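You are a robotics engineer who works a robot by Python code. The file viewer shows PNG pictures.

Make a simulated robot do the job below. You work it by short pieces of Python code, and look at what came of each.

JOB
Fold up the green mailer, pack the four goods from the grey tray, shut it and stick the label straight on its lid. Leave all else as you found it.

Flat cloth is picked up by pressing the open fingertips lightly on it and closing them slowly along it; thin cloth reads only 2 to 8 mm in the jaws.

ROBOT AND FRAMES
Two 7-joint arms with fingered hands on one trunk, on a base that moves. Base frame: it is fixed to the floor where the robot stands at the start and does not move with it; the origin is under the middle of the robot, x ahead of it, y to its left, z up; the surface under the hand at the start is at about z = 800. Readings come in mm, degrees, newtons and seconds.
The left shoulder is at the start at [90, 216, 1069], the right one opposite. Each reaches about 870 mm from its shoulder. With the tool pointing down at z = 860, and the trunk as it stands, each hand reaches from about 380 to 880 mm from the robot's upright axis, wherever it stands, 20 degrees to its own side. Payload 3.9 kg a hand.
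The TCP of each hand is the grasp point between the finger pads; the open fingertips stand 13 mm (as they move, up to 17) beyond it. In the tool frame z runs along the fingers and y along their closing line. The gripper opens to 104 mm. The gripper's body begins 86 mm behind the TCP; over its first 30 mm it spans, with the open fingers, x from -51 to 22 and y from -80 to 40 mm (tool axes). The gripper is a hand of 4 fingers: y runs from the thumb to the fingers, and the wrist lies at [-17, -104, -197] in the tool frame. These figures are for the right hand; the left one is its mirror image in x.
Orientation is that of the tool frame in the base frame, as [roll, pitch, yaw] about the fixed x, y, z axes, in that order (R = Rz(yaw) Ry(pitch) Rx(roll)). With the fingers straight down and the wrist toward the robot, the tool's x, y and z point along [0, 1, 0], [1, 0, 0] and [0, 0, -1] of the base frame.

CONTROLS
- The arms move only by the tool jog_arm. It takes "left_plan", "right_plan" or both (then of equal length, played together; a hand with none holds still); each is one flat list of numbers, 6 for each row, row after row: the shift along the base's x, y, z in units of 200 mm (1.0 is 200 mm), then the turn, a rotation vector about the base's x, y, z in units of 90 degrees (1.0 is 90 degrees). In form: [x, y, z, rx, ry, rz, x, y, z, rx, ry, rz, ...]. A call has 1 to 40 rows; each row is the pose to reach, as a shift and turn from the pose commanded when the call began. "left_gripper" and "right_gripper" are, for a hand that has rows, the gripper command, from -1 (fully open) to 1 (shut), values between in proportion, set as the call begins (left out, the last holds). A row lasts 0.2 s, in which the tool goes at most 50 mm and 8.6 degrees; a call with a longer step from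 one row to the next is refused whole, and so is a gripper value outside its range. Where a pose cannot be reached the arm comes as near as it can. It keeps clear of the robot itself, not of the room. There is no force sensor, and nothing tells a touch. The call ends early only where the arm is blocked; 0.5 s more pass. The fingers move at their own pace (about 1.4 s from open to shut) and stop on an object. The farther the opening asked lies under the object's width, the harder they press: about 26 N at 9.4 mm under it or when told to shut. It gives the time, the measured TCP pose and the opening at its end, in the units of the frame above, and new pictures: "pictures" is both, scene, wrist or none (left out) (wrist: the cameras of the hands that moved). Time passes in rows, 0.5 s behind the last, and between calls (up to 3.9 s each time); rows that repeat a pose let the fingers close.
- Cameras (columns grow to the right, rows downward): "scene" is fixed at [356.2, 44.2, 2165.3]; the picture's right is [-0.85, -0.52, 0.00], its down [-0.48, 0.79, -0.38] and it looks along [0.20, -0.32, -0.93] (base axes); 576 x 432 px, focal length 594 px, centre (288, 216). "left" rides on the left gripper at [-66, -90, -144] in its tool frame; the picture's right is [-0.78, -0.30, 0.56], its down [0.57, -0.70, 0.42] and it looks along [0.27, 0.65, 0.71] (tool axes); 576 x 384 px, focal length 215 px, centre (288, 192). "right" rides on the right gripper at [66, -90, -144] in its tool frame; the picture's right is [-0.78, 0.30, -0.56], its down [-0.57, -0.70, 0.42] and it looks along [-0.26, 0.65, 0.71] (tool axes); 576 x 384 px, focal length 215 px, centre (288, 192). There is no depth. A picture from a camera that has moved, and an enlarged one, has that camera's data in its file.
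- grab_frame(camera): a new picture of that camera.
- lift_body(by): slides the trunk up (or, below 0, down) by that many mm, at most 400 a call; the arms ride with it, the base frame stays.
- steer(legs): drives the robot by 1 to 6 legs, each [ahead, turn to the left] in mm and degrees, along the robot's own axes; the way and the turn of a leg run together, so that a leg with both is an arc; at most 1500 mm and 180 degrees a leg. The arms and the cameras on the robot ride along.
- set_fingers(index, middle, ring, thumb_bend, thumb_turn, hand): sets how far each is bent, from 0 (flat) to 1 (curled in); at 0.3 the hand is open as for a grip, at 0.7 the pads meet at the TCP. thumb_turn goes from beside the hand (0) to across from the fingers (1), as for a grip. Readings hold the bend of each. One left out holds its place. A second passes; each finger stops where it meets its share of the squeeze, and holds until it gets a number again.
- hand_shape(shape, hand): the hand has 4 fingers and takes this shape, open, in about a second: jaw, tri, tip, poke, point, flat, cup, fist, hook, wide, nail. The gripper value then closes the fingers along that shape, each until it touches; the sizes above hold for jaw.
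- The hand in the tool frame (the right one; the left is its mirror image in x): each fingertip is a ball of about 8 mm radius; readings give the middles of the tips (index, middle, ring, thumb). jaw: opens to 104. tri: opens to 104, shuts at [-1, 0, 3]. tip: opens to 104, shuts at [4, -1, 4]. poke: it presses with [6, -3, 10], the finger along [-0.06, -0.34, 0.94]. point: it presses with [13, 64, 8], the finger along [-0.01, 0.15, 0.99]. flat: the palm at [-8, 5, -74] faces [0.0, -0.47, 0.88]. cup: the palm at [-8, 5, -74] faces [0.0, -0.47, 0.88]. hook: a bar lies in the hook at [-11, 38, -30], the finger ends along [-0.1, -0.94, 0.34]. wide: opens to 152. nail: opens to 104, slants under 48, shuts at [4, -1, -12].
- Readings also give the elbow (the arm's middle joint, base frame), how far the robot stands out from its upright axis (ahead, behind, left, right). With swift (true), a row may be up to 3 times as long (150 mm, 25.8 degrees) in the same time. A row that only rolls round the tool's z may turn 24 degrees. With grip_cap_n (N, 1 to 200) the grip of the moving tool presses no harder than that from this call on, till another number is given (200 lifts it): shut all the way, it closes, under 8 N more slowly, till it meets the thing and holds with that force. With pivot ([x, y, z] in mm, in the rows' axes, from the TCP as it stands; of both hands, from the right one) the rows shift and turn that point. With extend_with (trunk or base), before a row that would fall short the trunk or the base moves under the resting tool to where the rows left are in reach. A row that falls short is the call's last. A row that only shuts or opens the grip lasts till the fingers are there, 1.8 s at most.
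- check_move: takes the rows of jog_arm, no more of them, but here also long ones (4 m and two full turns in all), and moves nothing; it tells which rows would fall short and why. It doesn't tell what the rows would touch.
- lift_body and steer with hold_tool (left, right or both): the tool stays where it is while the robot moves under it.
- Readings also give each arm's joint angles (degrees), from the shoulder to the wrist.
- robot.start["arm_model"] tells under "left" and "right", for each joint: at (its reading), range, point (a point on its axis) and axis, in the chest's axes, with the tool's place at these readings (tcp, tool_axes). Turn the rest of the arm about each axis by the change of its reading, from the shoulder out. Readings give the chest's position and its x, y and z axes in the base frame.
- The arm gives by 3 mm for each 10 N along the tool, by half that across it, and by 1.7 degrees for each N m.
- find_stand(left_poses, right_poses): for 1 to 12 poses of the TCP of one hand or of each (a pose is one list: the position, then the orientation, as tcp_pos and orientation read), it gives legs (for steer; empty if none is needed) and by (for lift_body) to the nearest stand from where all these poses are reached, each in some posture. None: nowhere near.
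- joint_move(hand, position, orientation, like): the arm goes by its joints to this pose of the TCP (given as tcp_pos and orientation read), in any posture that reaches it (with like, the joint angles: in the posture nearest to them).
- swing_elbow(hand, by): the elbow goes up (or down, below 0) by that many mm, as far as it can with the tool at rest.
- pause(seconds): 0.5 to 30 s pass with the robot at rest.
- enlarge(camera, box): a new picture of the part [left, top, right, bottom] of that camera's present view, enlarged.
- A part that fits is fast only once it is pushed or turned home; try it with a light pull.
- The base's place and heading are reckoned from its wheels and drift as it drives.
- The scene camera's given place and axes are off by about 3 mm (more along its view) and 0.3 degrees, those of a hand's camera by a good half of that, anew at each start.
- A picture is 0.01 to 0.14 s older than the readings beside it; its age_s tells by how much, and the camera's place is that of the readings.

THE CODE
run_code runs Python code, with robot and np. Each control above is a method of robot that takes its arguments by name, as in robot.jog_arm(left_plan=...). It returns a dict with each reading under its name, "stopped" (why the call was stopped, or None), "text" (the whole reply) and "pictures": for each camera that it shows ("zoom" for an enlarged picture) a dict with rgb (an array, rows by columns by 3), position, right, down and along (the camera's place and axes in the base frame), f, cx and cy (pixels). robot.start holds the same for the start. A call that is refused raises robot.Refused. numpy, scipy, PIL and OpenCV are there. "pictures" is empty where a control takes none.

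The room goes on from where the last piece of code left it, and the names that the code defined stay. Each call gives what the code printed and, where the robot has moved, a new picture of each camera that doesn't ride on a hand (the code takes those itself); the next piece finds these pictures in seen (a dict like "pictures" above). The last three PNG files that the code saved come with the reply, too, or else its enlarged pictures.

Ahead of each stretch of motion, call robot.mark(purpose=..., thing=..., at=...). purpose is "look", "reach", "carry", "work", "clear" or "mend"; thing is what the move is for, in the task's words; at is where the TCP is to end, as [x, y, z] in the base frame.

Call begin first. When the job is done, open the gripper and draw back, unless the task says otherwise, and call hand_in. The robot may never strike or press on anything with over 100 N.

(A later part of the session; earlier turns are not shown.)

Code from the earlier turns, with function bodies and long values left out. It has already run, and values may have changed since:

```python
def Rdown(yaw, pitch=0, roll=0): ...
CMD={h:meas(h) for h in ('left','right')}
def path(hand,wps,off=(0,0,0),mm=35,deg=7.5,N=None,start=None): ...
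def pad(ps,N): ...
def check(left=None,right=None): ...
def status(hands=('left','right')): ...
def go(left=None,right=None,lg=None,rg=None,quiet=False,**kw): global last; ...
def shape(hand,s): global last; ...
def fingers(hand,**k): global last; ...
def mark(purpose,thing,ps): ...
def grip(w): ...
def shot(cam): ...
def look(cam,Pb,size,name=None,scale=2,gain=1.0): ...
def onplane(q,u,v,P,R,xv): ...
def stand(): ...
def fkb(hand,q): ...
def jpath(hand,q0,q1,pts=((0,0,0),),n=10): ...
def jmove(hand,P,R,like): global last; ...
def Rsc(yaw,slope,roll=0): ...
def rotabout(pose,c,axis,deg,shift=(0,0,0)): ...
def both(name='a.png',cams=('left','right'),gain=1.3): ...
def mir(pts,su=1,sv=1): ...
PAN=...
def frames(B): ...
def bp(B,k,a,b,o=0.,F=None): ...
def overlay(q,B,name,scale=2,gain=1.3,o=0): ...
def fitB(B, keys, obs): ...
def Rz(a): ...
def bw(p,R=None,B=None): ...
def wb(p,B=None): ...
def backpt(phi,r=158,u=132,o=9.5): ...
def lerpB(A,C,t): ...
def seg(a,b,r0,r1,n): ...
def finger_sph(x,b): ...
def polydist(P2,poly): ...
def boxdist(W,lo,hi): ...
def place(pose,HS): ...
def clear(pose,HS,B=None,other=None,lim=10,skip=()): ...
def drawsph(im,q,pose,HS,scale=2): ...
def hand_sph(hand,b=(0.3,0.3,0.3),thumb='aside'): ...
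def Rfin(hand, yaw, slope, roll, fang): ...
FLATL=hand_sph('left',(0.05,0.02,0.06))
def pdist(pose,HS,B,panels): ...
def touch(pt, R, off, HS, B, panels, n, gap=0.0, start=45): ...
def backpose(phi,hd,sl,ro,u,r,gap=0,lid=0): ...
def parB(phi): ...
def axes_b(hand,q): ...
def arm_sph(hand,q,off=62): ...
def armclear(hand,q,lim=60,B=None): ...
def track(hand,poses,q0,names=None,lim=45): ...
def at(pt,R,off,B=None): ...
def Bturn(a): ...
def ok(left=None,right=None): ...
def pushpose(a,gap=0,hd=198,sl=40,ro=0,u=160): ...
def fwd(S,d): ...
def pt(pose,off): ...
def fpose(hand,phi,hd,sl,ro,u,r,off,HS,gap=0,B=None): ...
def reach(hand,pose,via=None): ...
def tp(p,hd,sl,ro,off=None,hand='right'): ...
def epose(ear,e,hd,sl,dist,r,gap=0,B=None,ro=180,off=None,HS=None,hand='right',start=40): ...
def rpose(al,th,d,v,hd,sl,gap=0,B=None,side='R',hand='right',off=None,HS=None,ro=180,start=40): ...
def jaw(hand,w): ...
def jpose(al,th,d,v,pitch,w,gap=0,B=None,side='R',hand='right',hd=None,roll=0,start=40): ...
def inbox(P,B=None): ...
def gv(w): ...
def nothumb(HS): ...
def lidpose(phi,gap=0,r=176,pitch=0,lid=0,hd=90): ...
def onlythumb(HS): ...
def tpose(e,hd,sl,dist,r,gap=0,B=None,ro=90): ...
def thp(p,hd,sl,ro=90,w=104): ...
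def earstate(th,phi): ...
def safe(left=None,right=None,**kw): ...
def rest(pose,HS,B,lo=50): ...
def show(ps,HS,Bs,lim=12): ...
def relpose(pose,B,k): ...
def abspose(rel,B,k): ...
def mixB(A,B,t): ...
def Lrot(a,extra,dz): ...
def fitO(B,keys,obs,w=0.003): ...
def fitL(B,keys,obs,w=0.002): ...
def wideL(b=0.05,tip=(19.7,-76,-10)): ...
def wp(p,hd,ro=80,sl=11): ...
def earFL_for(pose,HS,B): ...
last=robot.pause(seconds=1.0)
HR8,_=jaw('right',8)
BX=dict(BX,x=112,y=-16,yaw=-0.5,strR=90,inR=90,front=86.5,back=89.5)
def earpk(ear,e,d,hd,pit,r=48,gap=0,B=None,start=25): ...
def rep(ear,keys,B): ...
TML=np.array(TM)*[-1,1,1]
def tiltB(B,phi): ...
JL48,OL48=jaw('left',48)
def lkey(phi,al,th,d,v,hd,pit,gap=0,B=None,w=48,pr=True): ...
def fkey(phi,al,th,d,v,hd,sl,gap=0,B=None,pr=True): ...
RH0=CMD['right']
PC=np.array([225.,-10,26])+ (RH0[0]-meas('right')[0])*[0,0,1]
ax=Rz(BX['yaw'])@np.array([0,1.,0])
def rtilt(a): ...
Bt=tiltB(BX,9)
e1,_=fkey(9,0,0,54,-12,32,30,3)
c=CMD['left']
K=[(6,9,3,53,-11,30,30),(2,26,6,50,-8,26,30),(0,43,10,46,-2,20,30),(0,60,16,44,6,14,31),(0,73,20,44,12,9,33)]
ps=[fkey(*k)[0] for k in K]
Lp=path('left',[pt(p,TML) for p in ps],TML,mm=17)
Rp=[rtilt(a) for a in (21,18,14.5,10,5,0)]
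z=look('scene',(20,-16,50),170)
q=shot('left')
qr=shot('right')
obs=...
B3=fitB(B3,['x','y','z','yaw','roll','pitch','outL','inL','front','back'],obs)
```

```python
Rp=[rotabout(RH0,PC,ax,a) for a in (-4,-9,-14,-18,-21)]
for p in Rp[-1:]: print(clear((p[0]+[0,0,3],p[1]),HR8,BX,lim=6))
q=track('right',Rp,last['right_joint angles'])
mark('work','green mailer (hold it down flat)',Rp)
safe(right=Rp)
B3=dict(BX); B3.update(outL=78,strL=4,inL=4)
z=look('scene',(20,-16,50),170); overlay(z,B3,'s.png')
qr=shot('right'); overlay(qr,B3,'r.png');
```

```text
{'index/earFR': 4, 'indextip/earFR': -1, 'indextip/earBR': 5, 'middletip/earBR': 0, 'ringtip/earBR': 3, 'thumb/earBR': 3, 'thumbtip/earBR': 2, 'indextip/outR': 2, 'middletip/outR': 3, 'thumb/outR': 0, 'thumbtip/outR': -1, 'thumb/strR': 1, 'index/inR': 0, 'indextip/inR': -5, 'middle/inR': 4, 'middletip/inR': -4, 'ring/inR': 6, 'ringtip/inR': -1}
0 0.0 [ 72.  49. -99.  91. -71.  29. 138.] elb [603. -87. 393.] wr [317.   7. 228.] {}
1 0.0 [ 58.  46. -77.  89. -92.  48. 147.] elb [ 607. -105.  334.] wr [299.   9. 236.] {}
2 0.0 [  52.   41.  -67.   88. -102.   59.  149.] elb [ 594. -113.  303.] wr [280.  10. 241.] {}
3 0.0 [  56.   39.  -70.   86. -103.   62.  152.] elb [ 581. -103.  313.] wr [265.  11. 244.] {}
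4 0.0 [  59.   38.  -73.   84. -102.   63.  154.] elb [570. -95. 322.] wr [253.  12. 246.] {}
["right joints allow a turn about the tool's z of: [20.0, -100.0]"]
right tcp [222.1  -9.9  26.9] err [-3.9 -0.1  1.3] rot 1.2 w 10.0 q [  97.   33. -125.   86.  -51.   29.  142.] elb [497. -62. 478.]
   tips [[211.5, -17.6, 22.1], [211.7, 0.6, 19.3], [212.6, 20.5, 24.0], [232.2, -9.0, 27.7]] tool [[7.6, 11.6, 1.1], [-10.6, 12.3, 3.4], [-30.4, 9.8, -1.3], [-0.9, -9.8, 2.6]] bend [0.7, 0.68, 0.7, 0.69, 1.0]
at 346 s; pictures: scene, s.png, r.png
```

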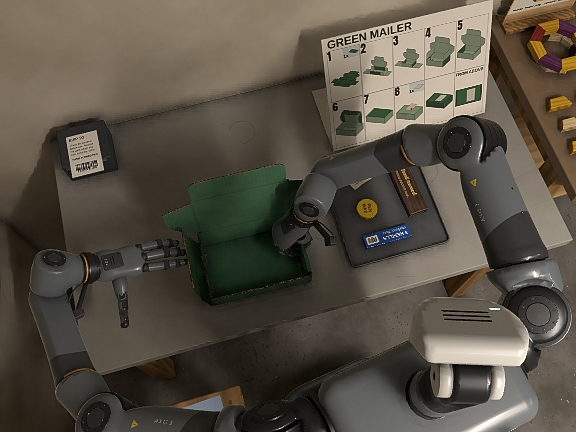

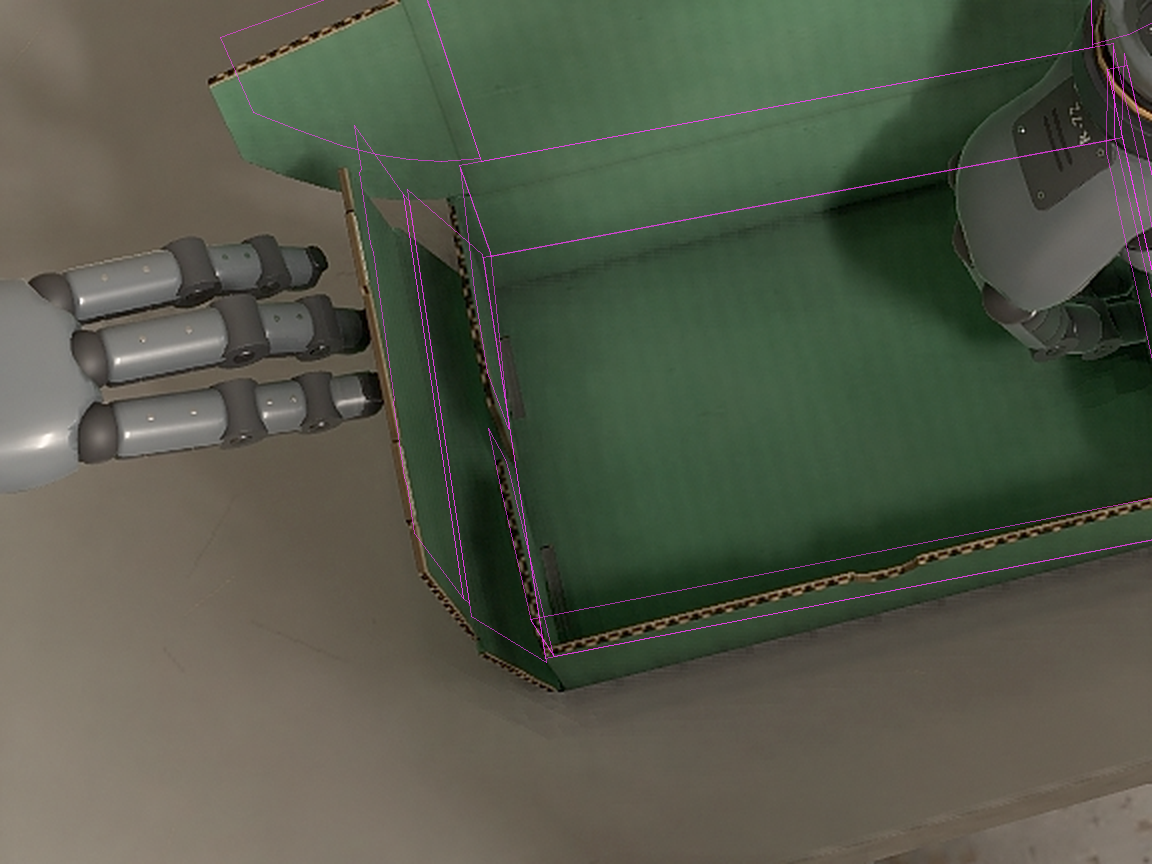

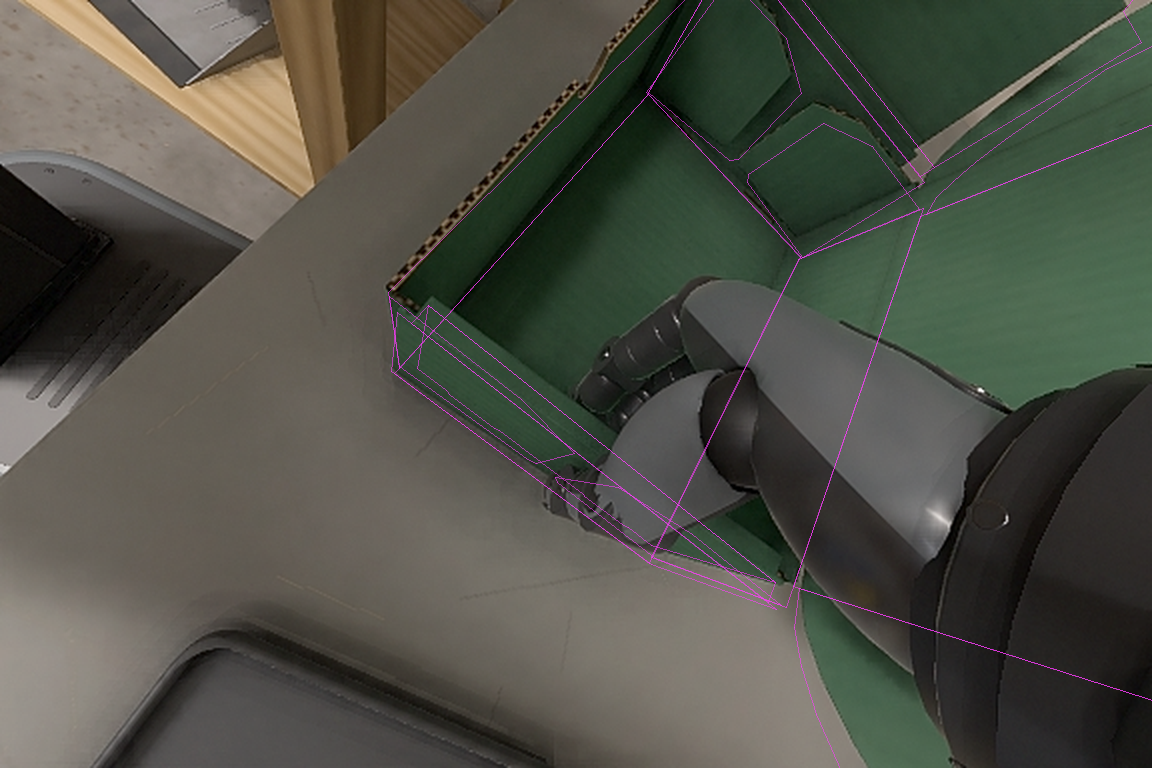

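```python
obs=[(z,'inL',-273.5,-69.5,422,570),(z,'inL',-273.5,69.5,345,169),(z,'outL',-193.5,-76.5,483,654),(z,'outL',-193.5,76.5,397,229),(z,'front',-114.5,-150.5,551,653),(z,'back',-114.5,150,451,198),(z,'base',-117.5,-75,558,689),(z,'front',0,-146,886,577),
(qr,'back',-114.5,150,920,186),(qr,'front',114.5,-150.5,389,289),(z,'dustL',-173,267,210,82)]
B3=fitB(B3,['x','y','z','yaw','roll','outL','inL','front','back'],obs)
shape('left','jaw'); status()
z=look('scene',(20,-16,50),170); overlay(z,B3,'s.png')
q=shot('left'); overlay(q,B3,'l.png');
```

```text
{'x': 109.6, 'y': -14.2, 'z': 4.2, 'yaw': -1.5, 'roll': -0.1, 'outL': 77.3, 'inL': 4.8, 'front': 84.9, 'back': 84.7} res mm [1.1 1.4 0.4 1.  2.1 0.5 0.4 2.  1.9 3.5 1.3]
left tcp [-123.9   -0.3   92.7] err [0.4 0.2 0.4] rot 0.4 w 98.4 q [ 34.  64. -47.  54. -45.  87.  66.] elb [-202. -320.  329.]
   tips [[-64.0, -8.4, 110.1], [-66.0, 15.8, 107.7], [-69.2, 38.6, 111.5], [-180.4, -12.9, 73.3]] tool [[-12.6, 61.6, 1.9], [11.6, 60.7, 4.2], [34.6, 60.4, 0.3], [-8.3, -60.5, 0.5]] bend [0.28, 0.3, 0.29, 0.35, 0.93]
right tcp [222.1  -9.9  26.9] err [-3.9 -0.1  1.3] rot 1.3 w 10.0 q [  97.   33. -125.   86.  -51.   28.  142.] elb [497. -62. 478.]
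   tips [[211.5, -17.5, 22.2], [211.7, 0.6, 19.3], [212.7, 20.5, 24.0], [232.2, -9.0, 27.7]] tool [[7.6, 11.6, 1.1], [-10.6, 12.3, 3.4], [-30.4, 9.8, -1.3], [-0.9, -9.8, 2.6]] bend [0.7, 0.68, 0.7, 0.69, 1.0]
at 348 s; pictures: scene, s.png, l.png
```

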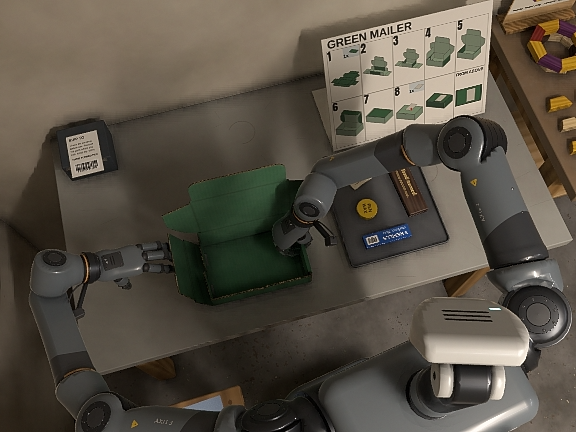

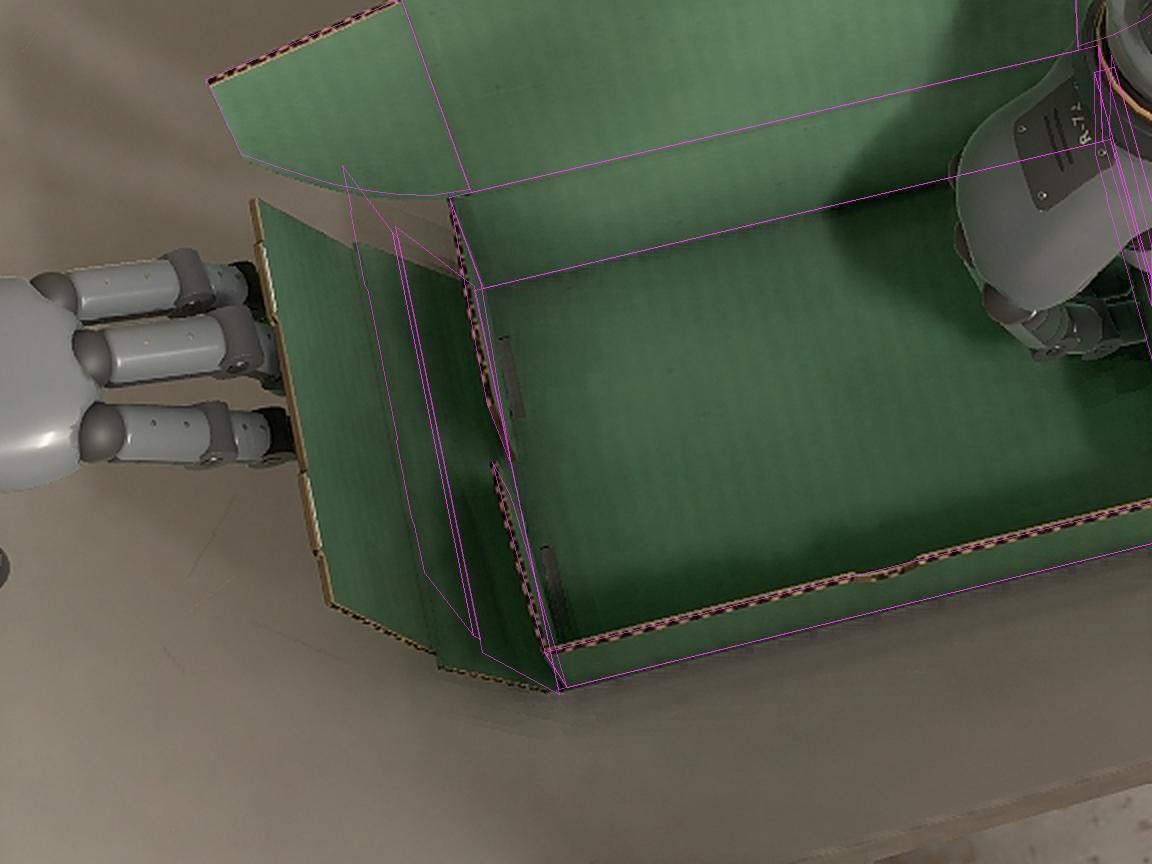

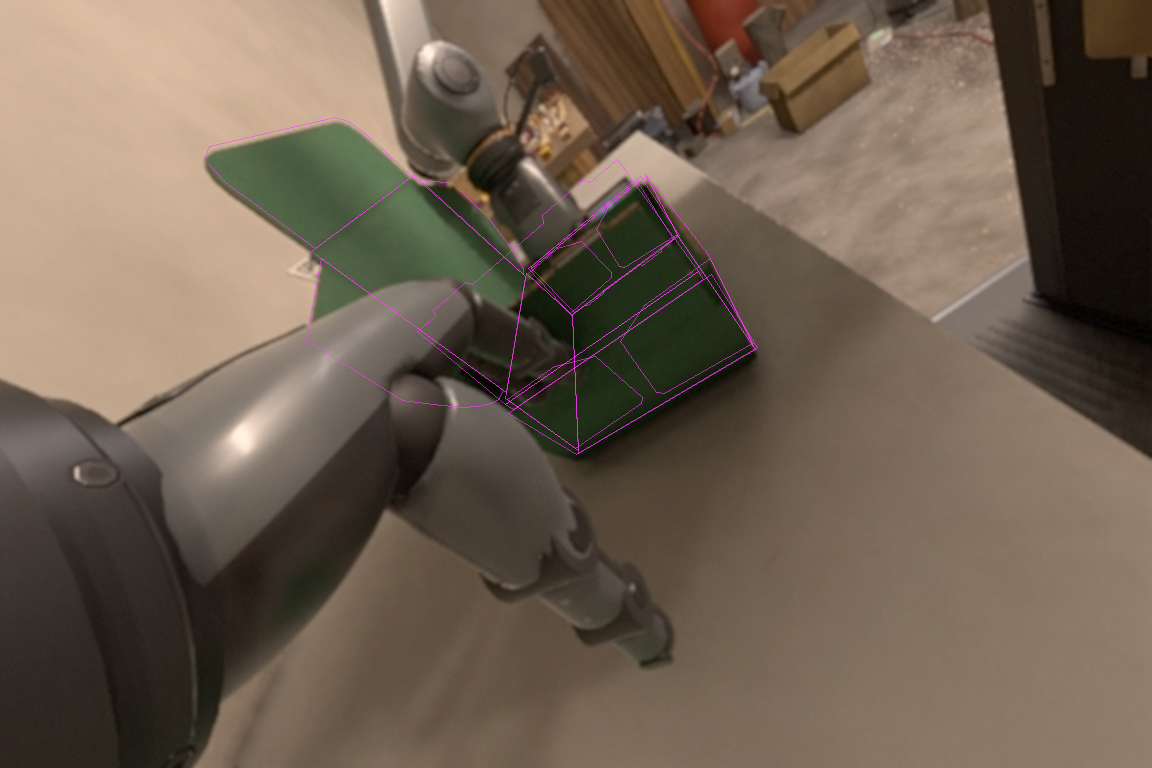

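```python
BX.update(x=109.6,y=-14.2,yaw=-1.5,front=85,back=85)
K=[(0,67,10,44,15,8,46),(0,79,14,44,17,3,49),(0,88,22,45,18,0,51),(0,89.5,36,45,18,0,48),(0,89.5,52,44,18,0,44)]
ps=[lkey(*k)[0] for k in K]
Lp=path('left',[pt(p,OL48) for p in ps],OL48,mm=15)
print(len(Lp))
mark('work','left side wall of the green mailer',Lp)
safe(left=Lp,lg=gv(48))
B3=dict(BX); B3.update(outL=89.5,strL=26,inL=26,earFL=90,earBL=90)
z=look('scene',(20,-16,50),170); overlay(z,B3,'s.png')
q=shot('left'); overlay(q,B3,'l.png')
qr=shot('right'); overlay(qr,B3,'r.png');
```

```text
(0, 67, 10, 44, 15, 8, 46) ('middle/inL', array([-261.,   15.])) [-174.   15.  118.] {}
(0, 79, 14, 44, 17, 3, 49) ('indextip/inL', array([-245.,   -6.])) [-141.   17.  128.] {}
(0, 88, 22, 45, 18, 0, 51) ('indextip/inL', array([-246.,   -5.])) [-112.   18.  130.] {}
(0, 89.5, 36, 45, 18, 0, 48) ('indextip/inL', array([-245.,   -5.])) [-97.  18. 126.] {}
(0, 89.5, 52, 44, 18, 0, 44) ('indextip/inL', array([-244.,   -5.])) [-87.  18. 118.] {'thumbtip/earBL': 10, 'thumbtip/outL': 6, 'thumbtip/strL': 6, 'thumbtip/inL': 11}
10
["left joints allow a turn about the tool's z of: [250.0, -100.0]"]
left tcp [-2.2 -4.4 98.9] err [ 0.3 -0.1 -0.2] rot 0.4 w 47.8 q [ 30.  51. -44.  54. -33.  93.  63.] elb [-159. -306.  271.]
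   tips [[24.0, -14.6, 118.1], [23.7, 6.1, 118.9], [22.3, 27.1, 120.8], [-23.2, -3.6, 74.1]] tool [[-9.3, 32.4, 4.5], [11.4, 32.2, 3.3], [32.3, 32.0, 0.6], [0.0, -32.4, 3.3]] bend [0.52, 0.51, 0.51, 0.53, 1.0]
at 350 s; pictures: scene, s.png, l.png, r.png
```

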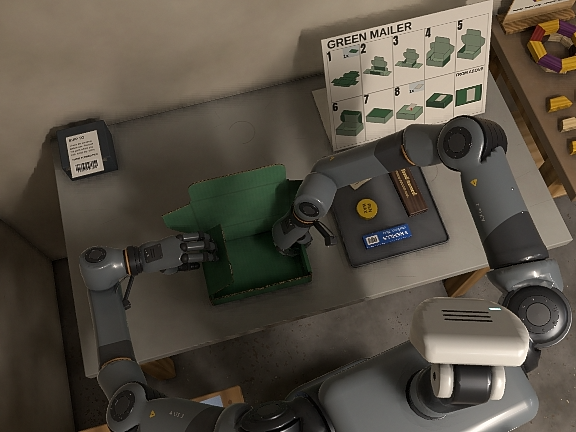

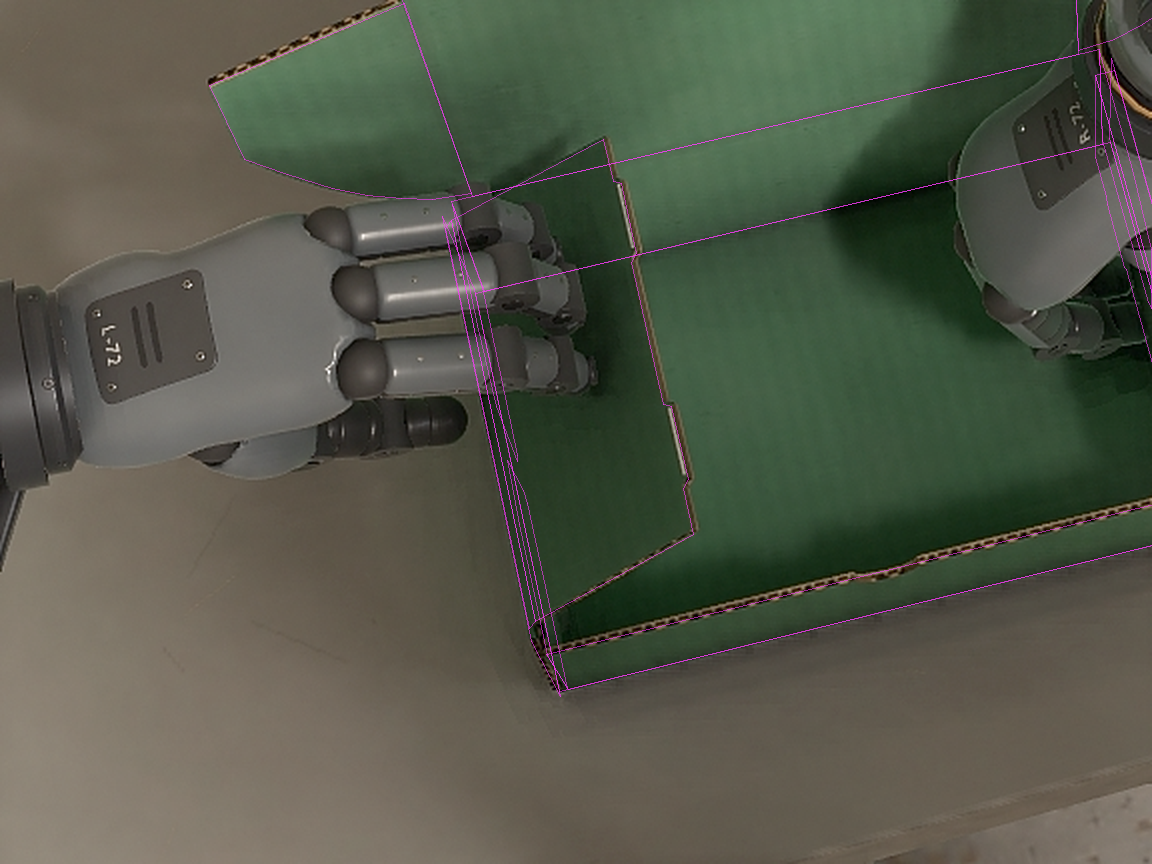

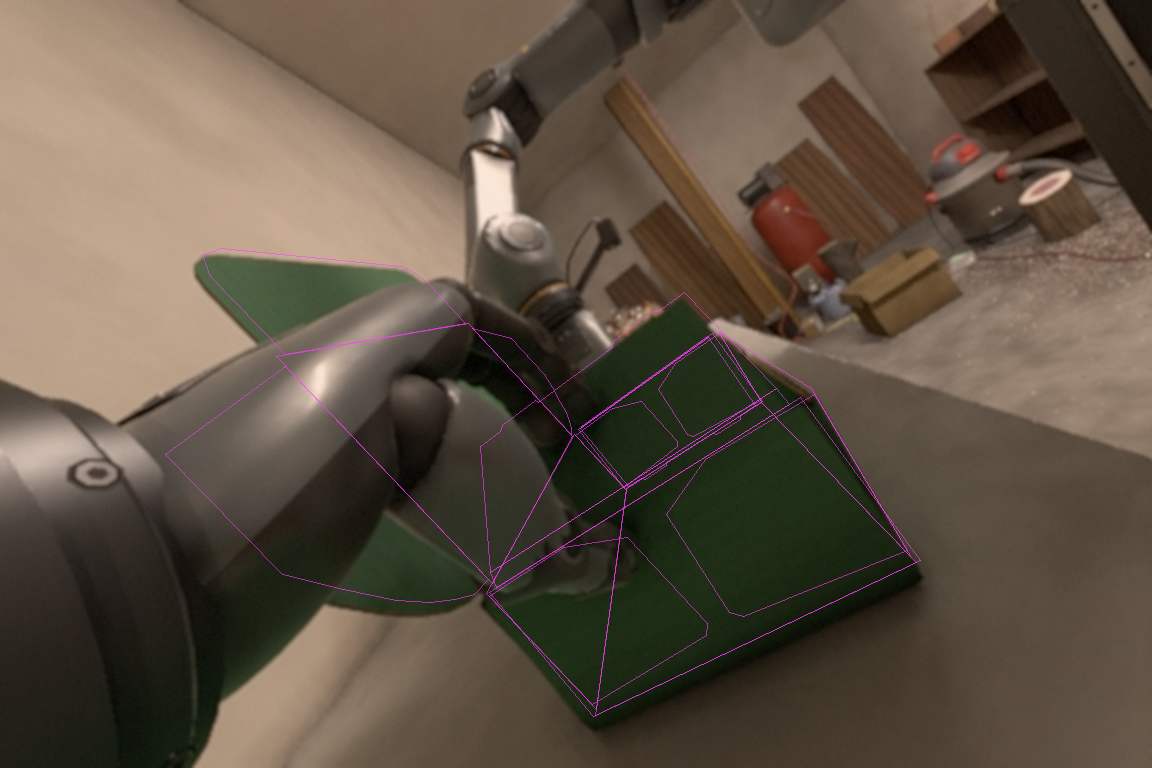

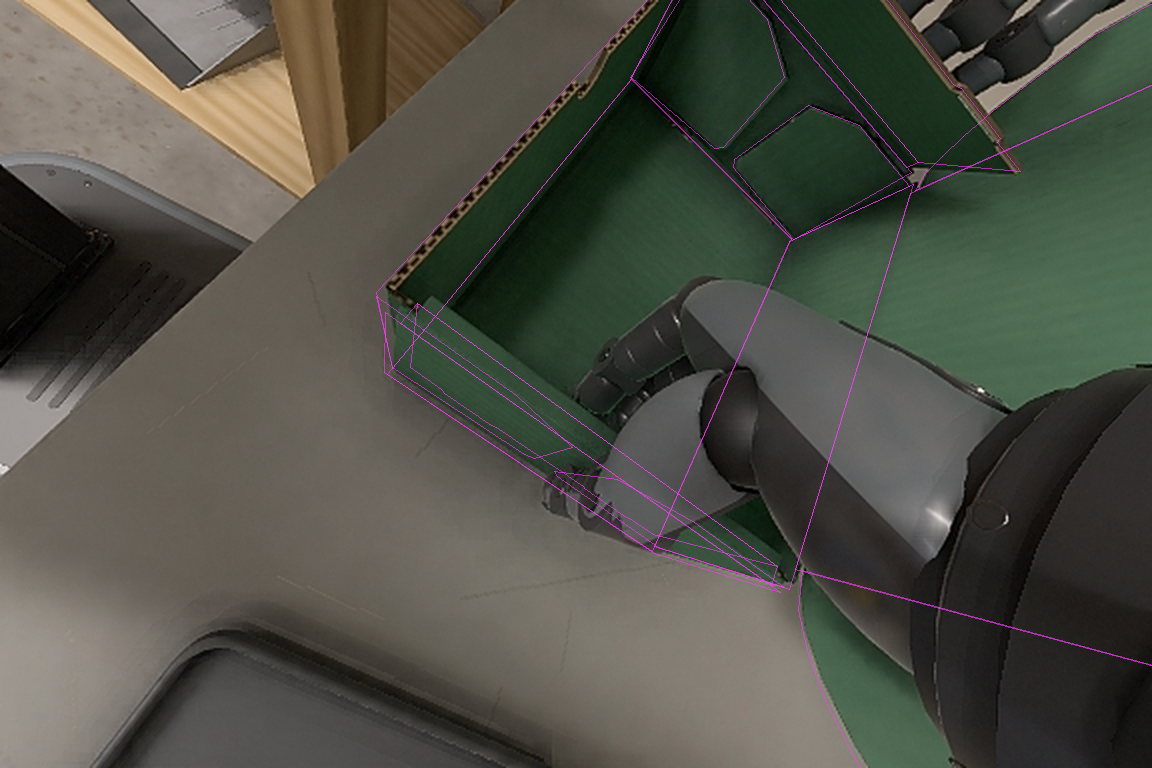

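```python
K=[(0,89.5,70,42,18,0,36),(0,89.5,90,41,18,0,26),(0,89.5,106,41,18,0,18),(0,89.5,122,42,18,0,9)]
ps=[lkey(*k)[0] for k in K]
ps.append(bw((-101,7,52),Rdown(0,2)))
Lp=path('left',[pt(p,OL48) for p in ps],OL48,mm=13)
print(len(Lp))
mark('work','left inner wall of the green mailer',Lp)
safe(left=Lp)
B3.update(strL=68,inL=68)
z=look('scene',(20,-16,50),170); overlay(z,B3,'s.png')
q=shot('left'); overlay(q,B3,'l.png')
qr=shot('right'); overlay(qr,B3,'r.png');
```

```text
(0, 89.5, 70, 42, 18, 0, 36) ('indextip/inL', array([-242.,   -5.])) [-78.  18. 107.] {'thumbtip/earFL': 11, 'thumbtip/earBL': 6, 'thumbtip/outL': 3, 'thumbtip/strL': 5, 'thumbtip/inL': 11}
(0, 89.5, 90, 41, 18, 0, 26) ('indextip/inL', array([-241.,   -5.])) [-72.  18.  92.] {'thumbtip/earFL': 10, 'thumbtip/earBL': 4, 'thumb/outL': 10, 'thumbtip/outL': 3, 'thumb/strL': 10, 'thumbtip/strL': 7}
(0, 89.5, 106, 41, 18, 0, 18) ('indextip/inL', array([-241.,   -5.])) [-71.  18.  80.] {'thumbtip/earFL': 11, 'thumbtip/earBL': 5, 'thumb/outL': 10, 'thumbtip/outL': 4, 'thumb/strL': 10, 'thumbtip/strL': 11}
(0, 89.5, 122, 42, 18, 0, 9) ('indextip/inL', array([-242.,   -5.])) [-71.  18.  67.] {'thumbtip/earBL': 8, 'thumb/outL': 11, 'thumbtip/outL': 7, 'thumb/strL': 12}
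7
["left joints allow a turn about the tool's z of: [300.0, -60.0]"]
left tcp [ 8.5 -3.3 53.3] err [-0.3  1.3  1.3] rot 0.3 w 48.0 q [ 36.  62. -53.  78. -66.  69.  86.] elb [-190. -305.  323.]
   tips [[40.8, -13.4, 49.9], [39.8, 7.0, 49.6], [41.3, 28.2, 54.0], [-23.8, -2.4, 48.9]] tool [[-9.3, 32.4, 4.5], [11.0, 30.9, 4.8], [32.3, 32.0, 0.6], [0.0, -32.4, 3.3]] bend [0.51, 0.52, 0.51, 0.53, 1.0]
at 352 s; pictures: scene, s.png, l.png, r.png
```

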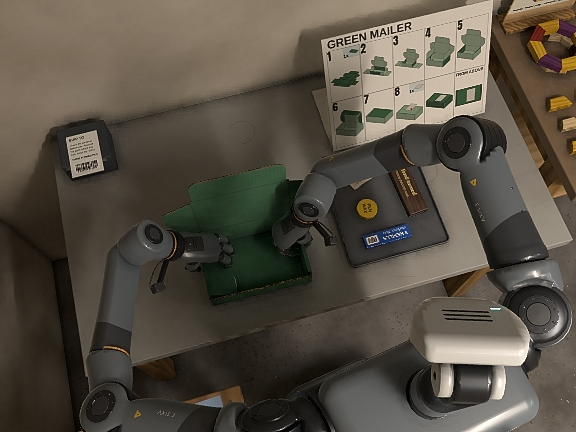

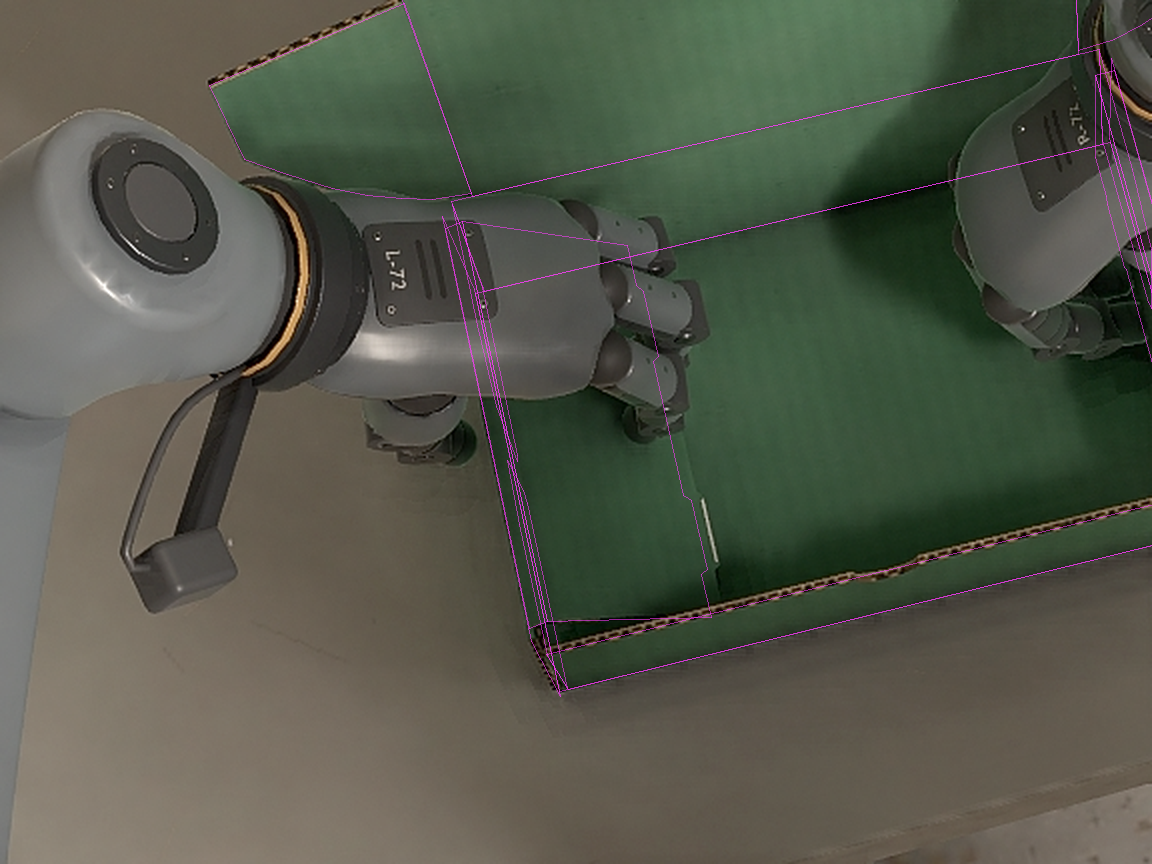

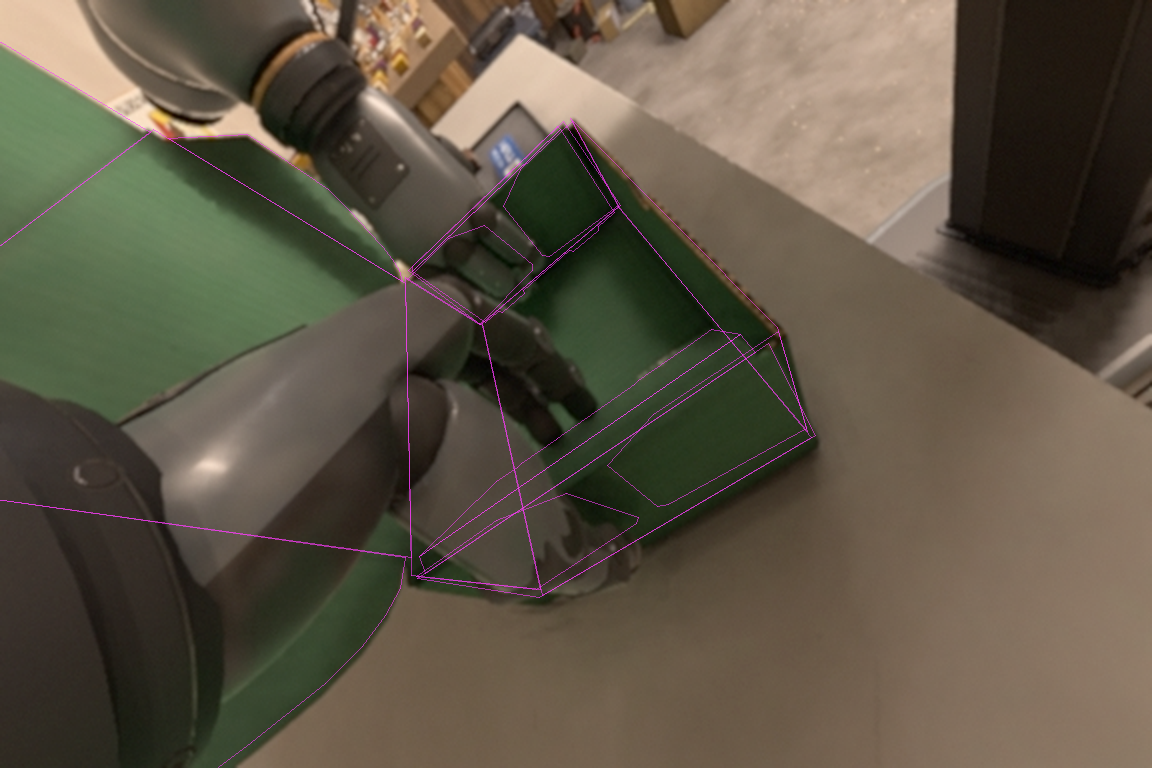

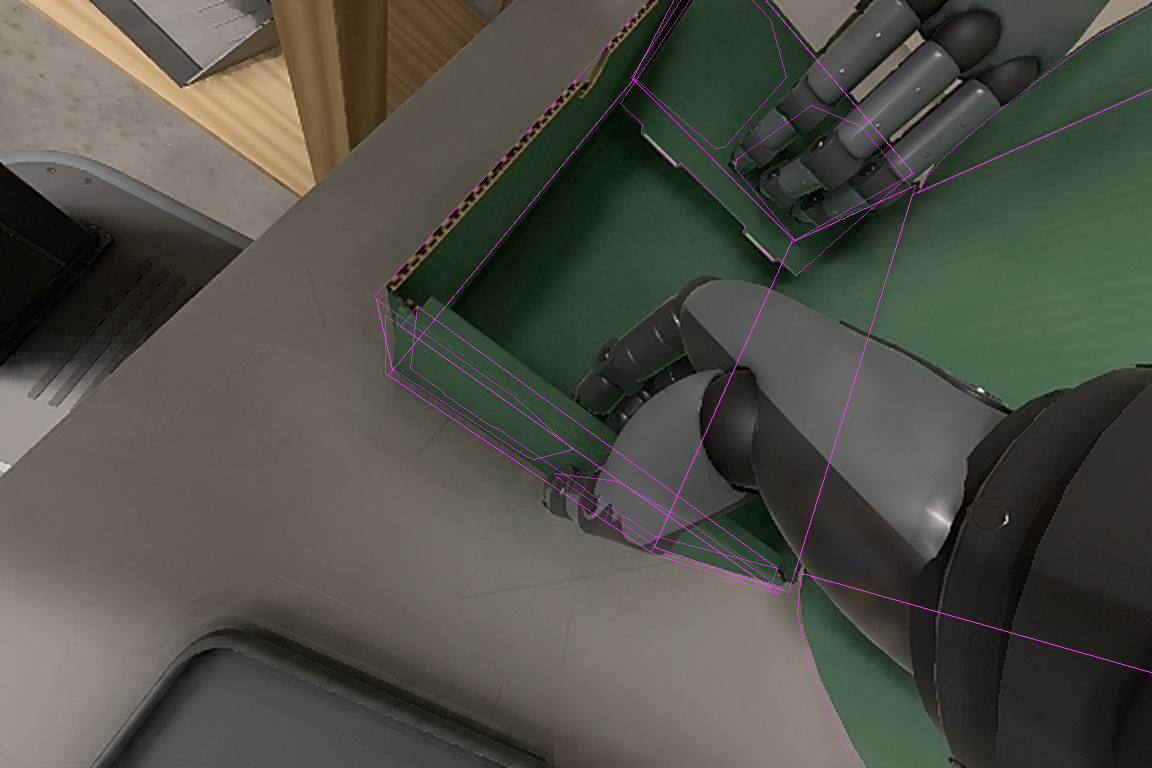

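```python
Lp=[bw(p,Rdown(0,pi)) for p,pi in [((-103,7,44),1),((-108,7,39),0),((-112,7,37),0),((-113.3,7,37),0),((-113.3,7,37),0),((-113.3,7,37),0)]]
mark('work','left inner wall of the green mailer',Lp)
safe(left=Lp,lg=1)
B3.update(strL=65,inL=113)
z=look('scene',(20,-16,50),170); overlay(z,B3,'s.png')
q=look('left',bw((-114,-60,70)),200,'l.png',gain=1.5)
qr=look('right',bw((-110,0,30)),200,'r.png',gain=1.6)
```

```text
["left joints allow a turn about the tool's z of: [300.0, -60.0]"]
left tcp [-5.8 -4.3 34.7] err [-2.3 -0.1 -2.3] rot 0.4 w 28.9 q [ 36.  62. -54.  76. -67.  68.  85.] elb [-194. -308.  318.]
   tips [[18.7, -13.5, 31.6], [22.5, 5.4, 32.2], [21.8, 26.7, 34.3], [-15.4, -3.8, 33.5]] tool [[-8.6, 24.7, 2.9], [10.4, 28.1, 2.4], [31.7, 26.8, 0.4], [0.3, -9.6, 1.3]] bend [0.57, 0.56, 0.56, 0.63, 1.0]
at 355 s; pictures: scene, s.png, l.png, r.png
```

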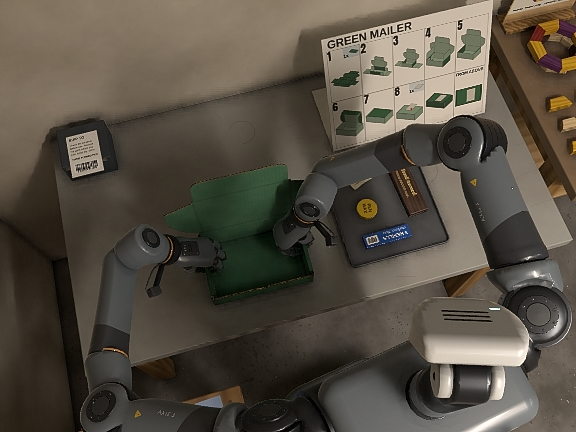

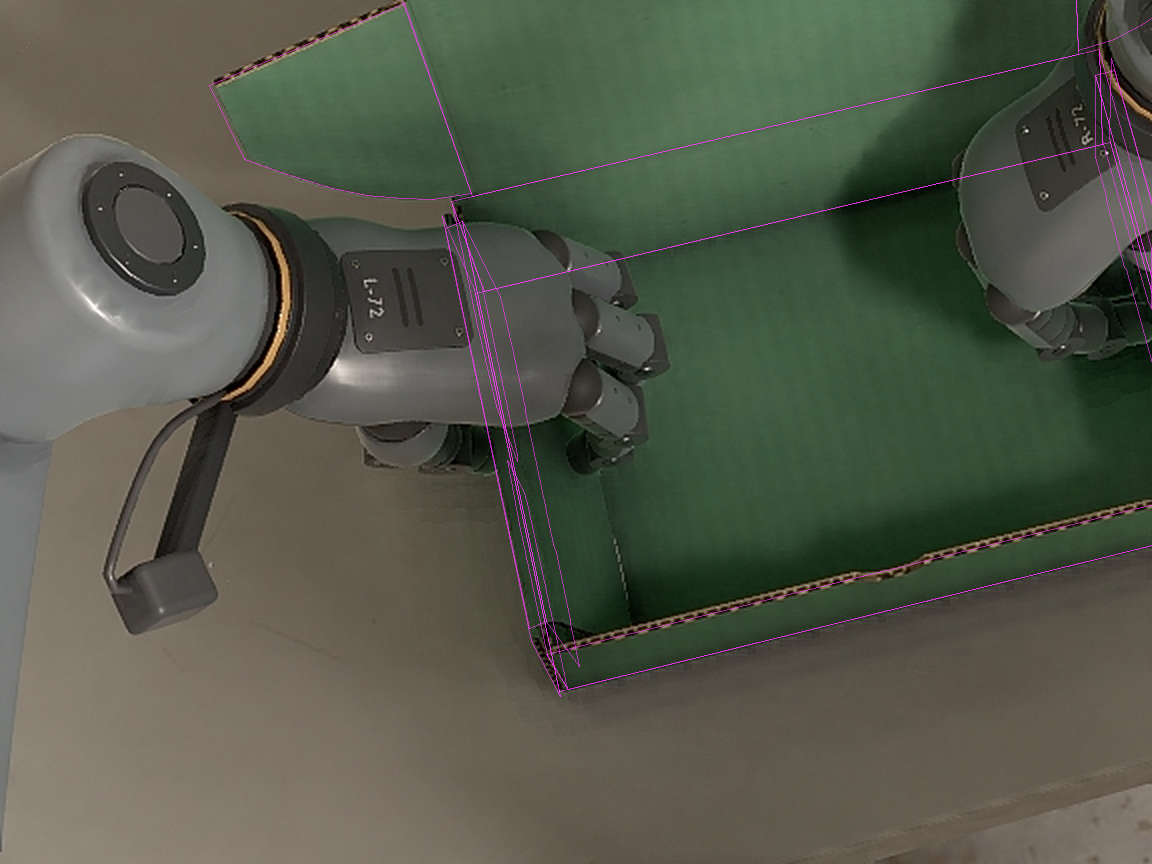

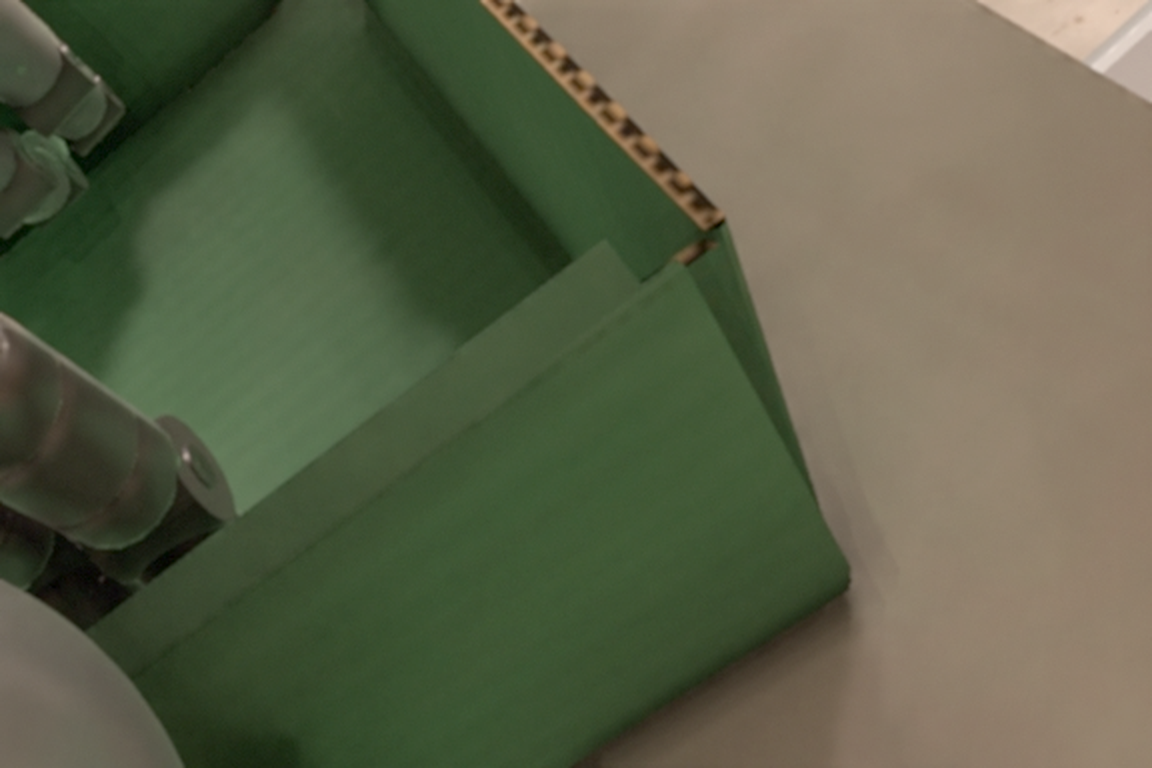

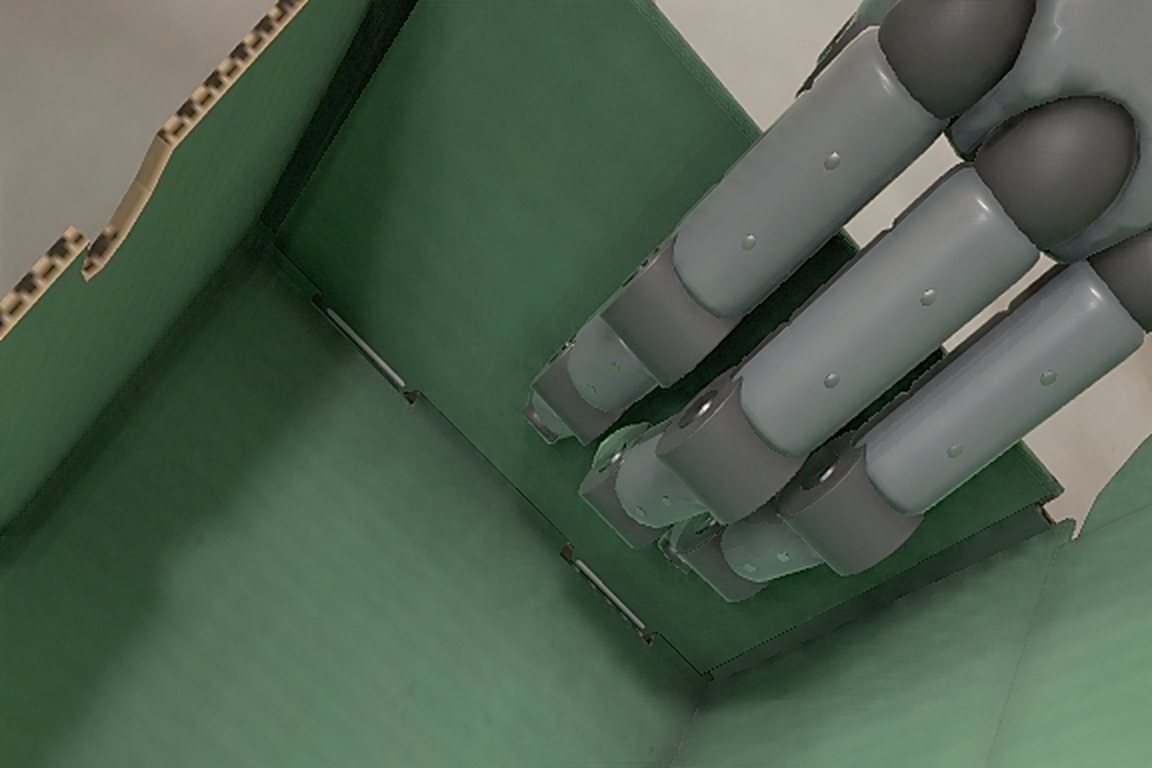

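```python
z1=look('scene',bw((-112,-70,76)),40,'s.png',gain=1.5)
q1=look('left',bw((-114,-72,74)),96,'l.png',gain=1.6)
r1=look('right',bw((-112,70,74)),96,'r.png',gain=1.7)
status()
```

```text
left tcp [-5.8 -4.3 34.7] err [-2.3 -0.1 -2.3] rot 0.4 w 28.9 q [ 36.  62. -54.  76. -67.  68.  85.] elb [-194. -308.  318.]
   tips [[18.7, -13.5, 31.6], [22.5, 5.4, 32.2], [21.8, 26.7, 34.3], [-15.4, -3.8, 33.5]] tool [[-8.6, 24.7, 2.9], [10.4, 28.1, 2.4], [31.7, 26.8, 0.4], [0.3, -9.6, 1.3]] bend [0.57, 0.56, 0.56, 0.63, 1.0]
right tcp [223.9  -9.7  27. ] err [-2.1  0.1  1.4] rot 1.1 w 9.4 q [  97.   33. -125.   86.  -51.   29.  142.] elb [496. -64. 478.]
   tips [[213.7, -18.2, 21.9], [213.6, 0.8, 19.3], [214.9, 19.9, 25.0], [235.0, -9.5, 27.8]] tool [[8.4, 11.4, 1.5], [-10.6, 12.3, 3.4], [-29.6, 9.0, -2.0], [-0.2, -10.7, 3.0]] bend [0.7, 0.67, 0.7, 0.68, 1.0]
at 355 s; pictures: s.png, l.png, r.png
```

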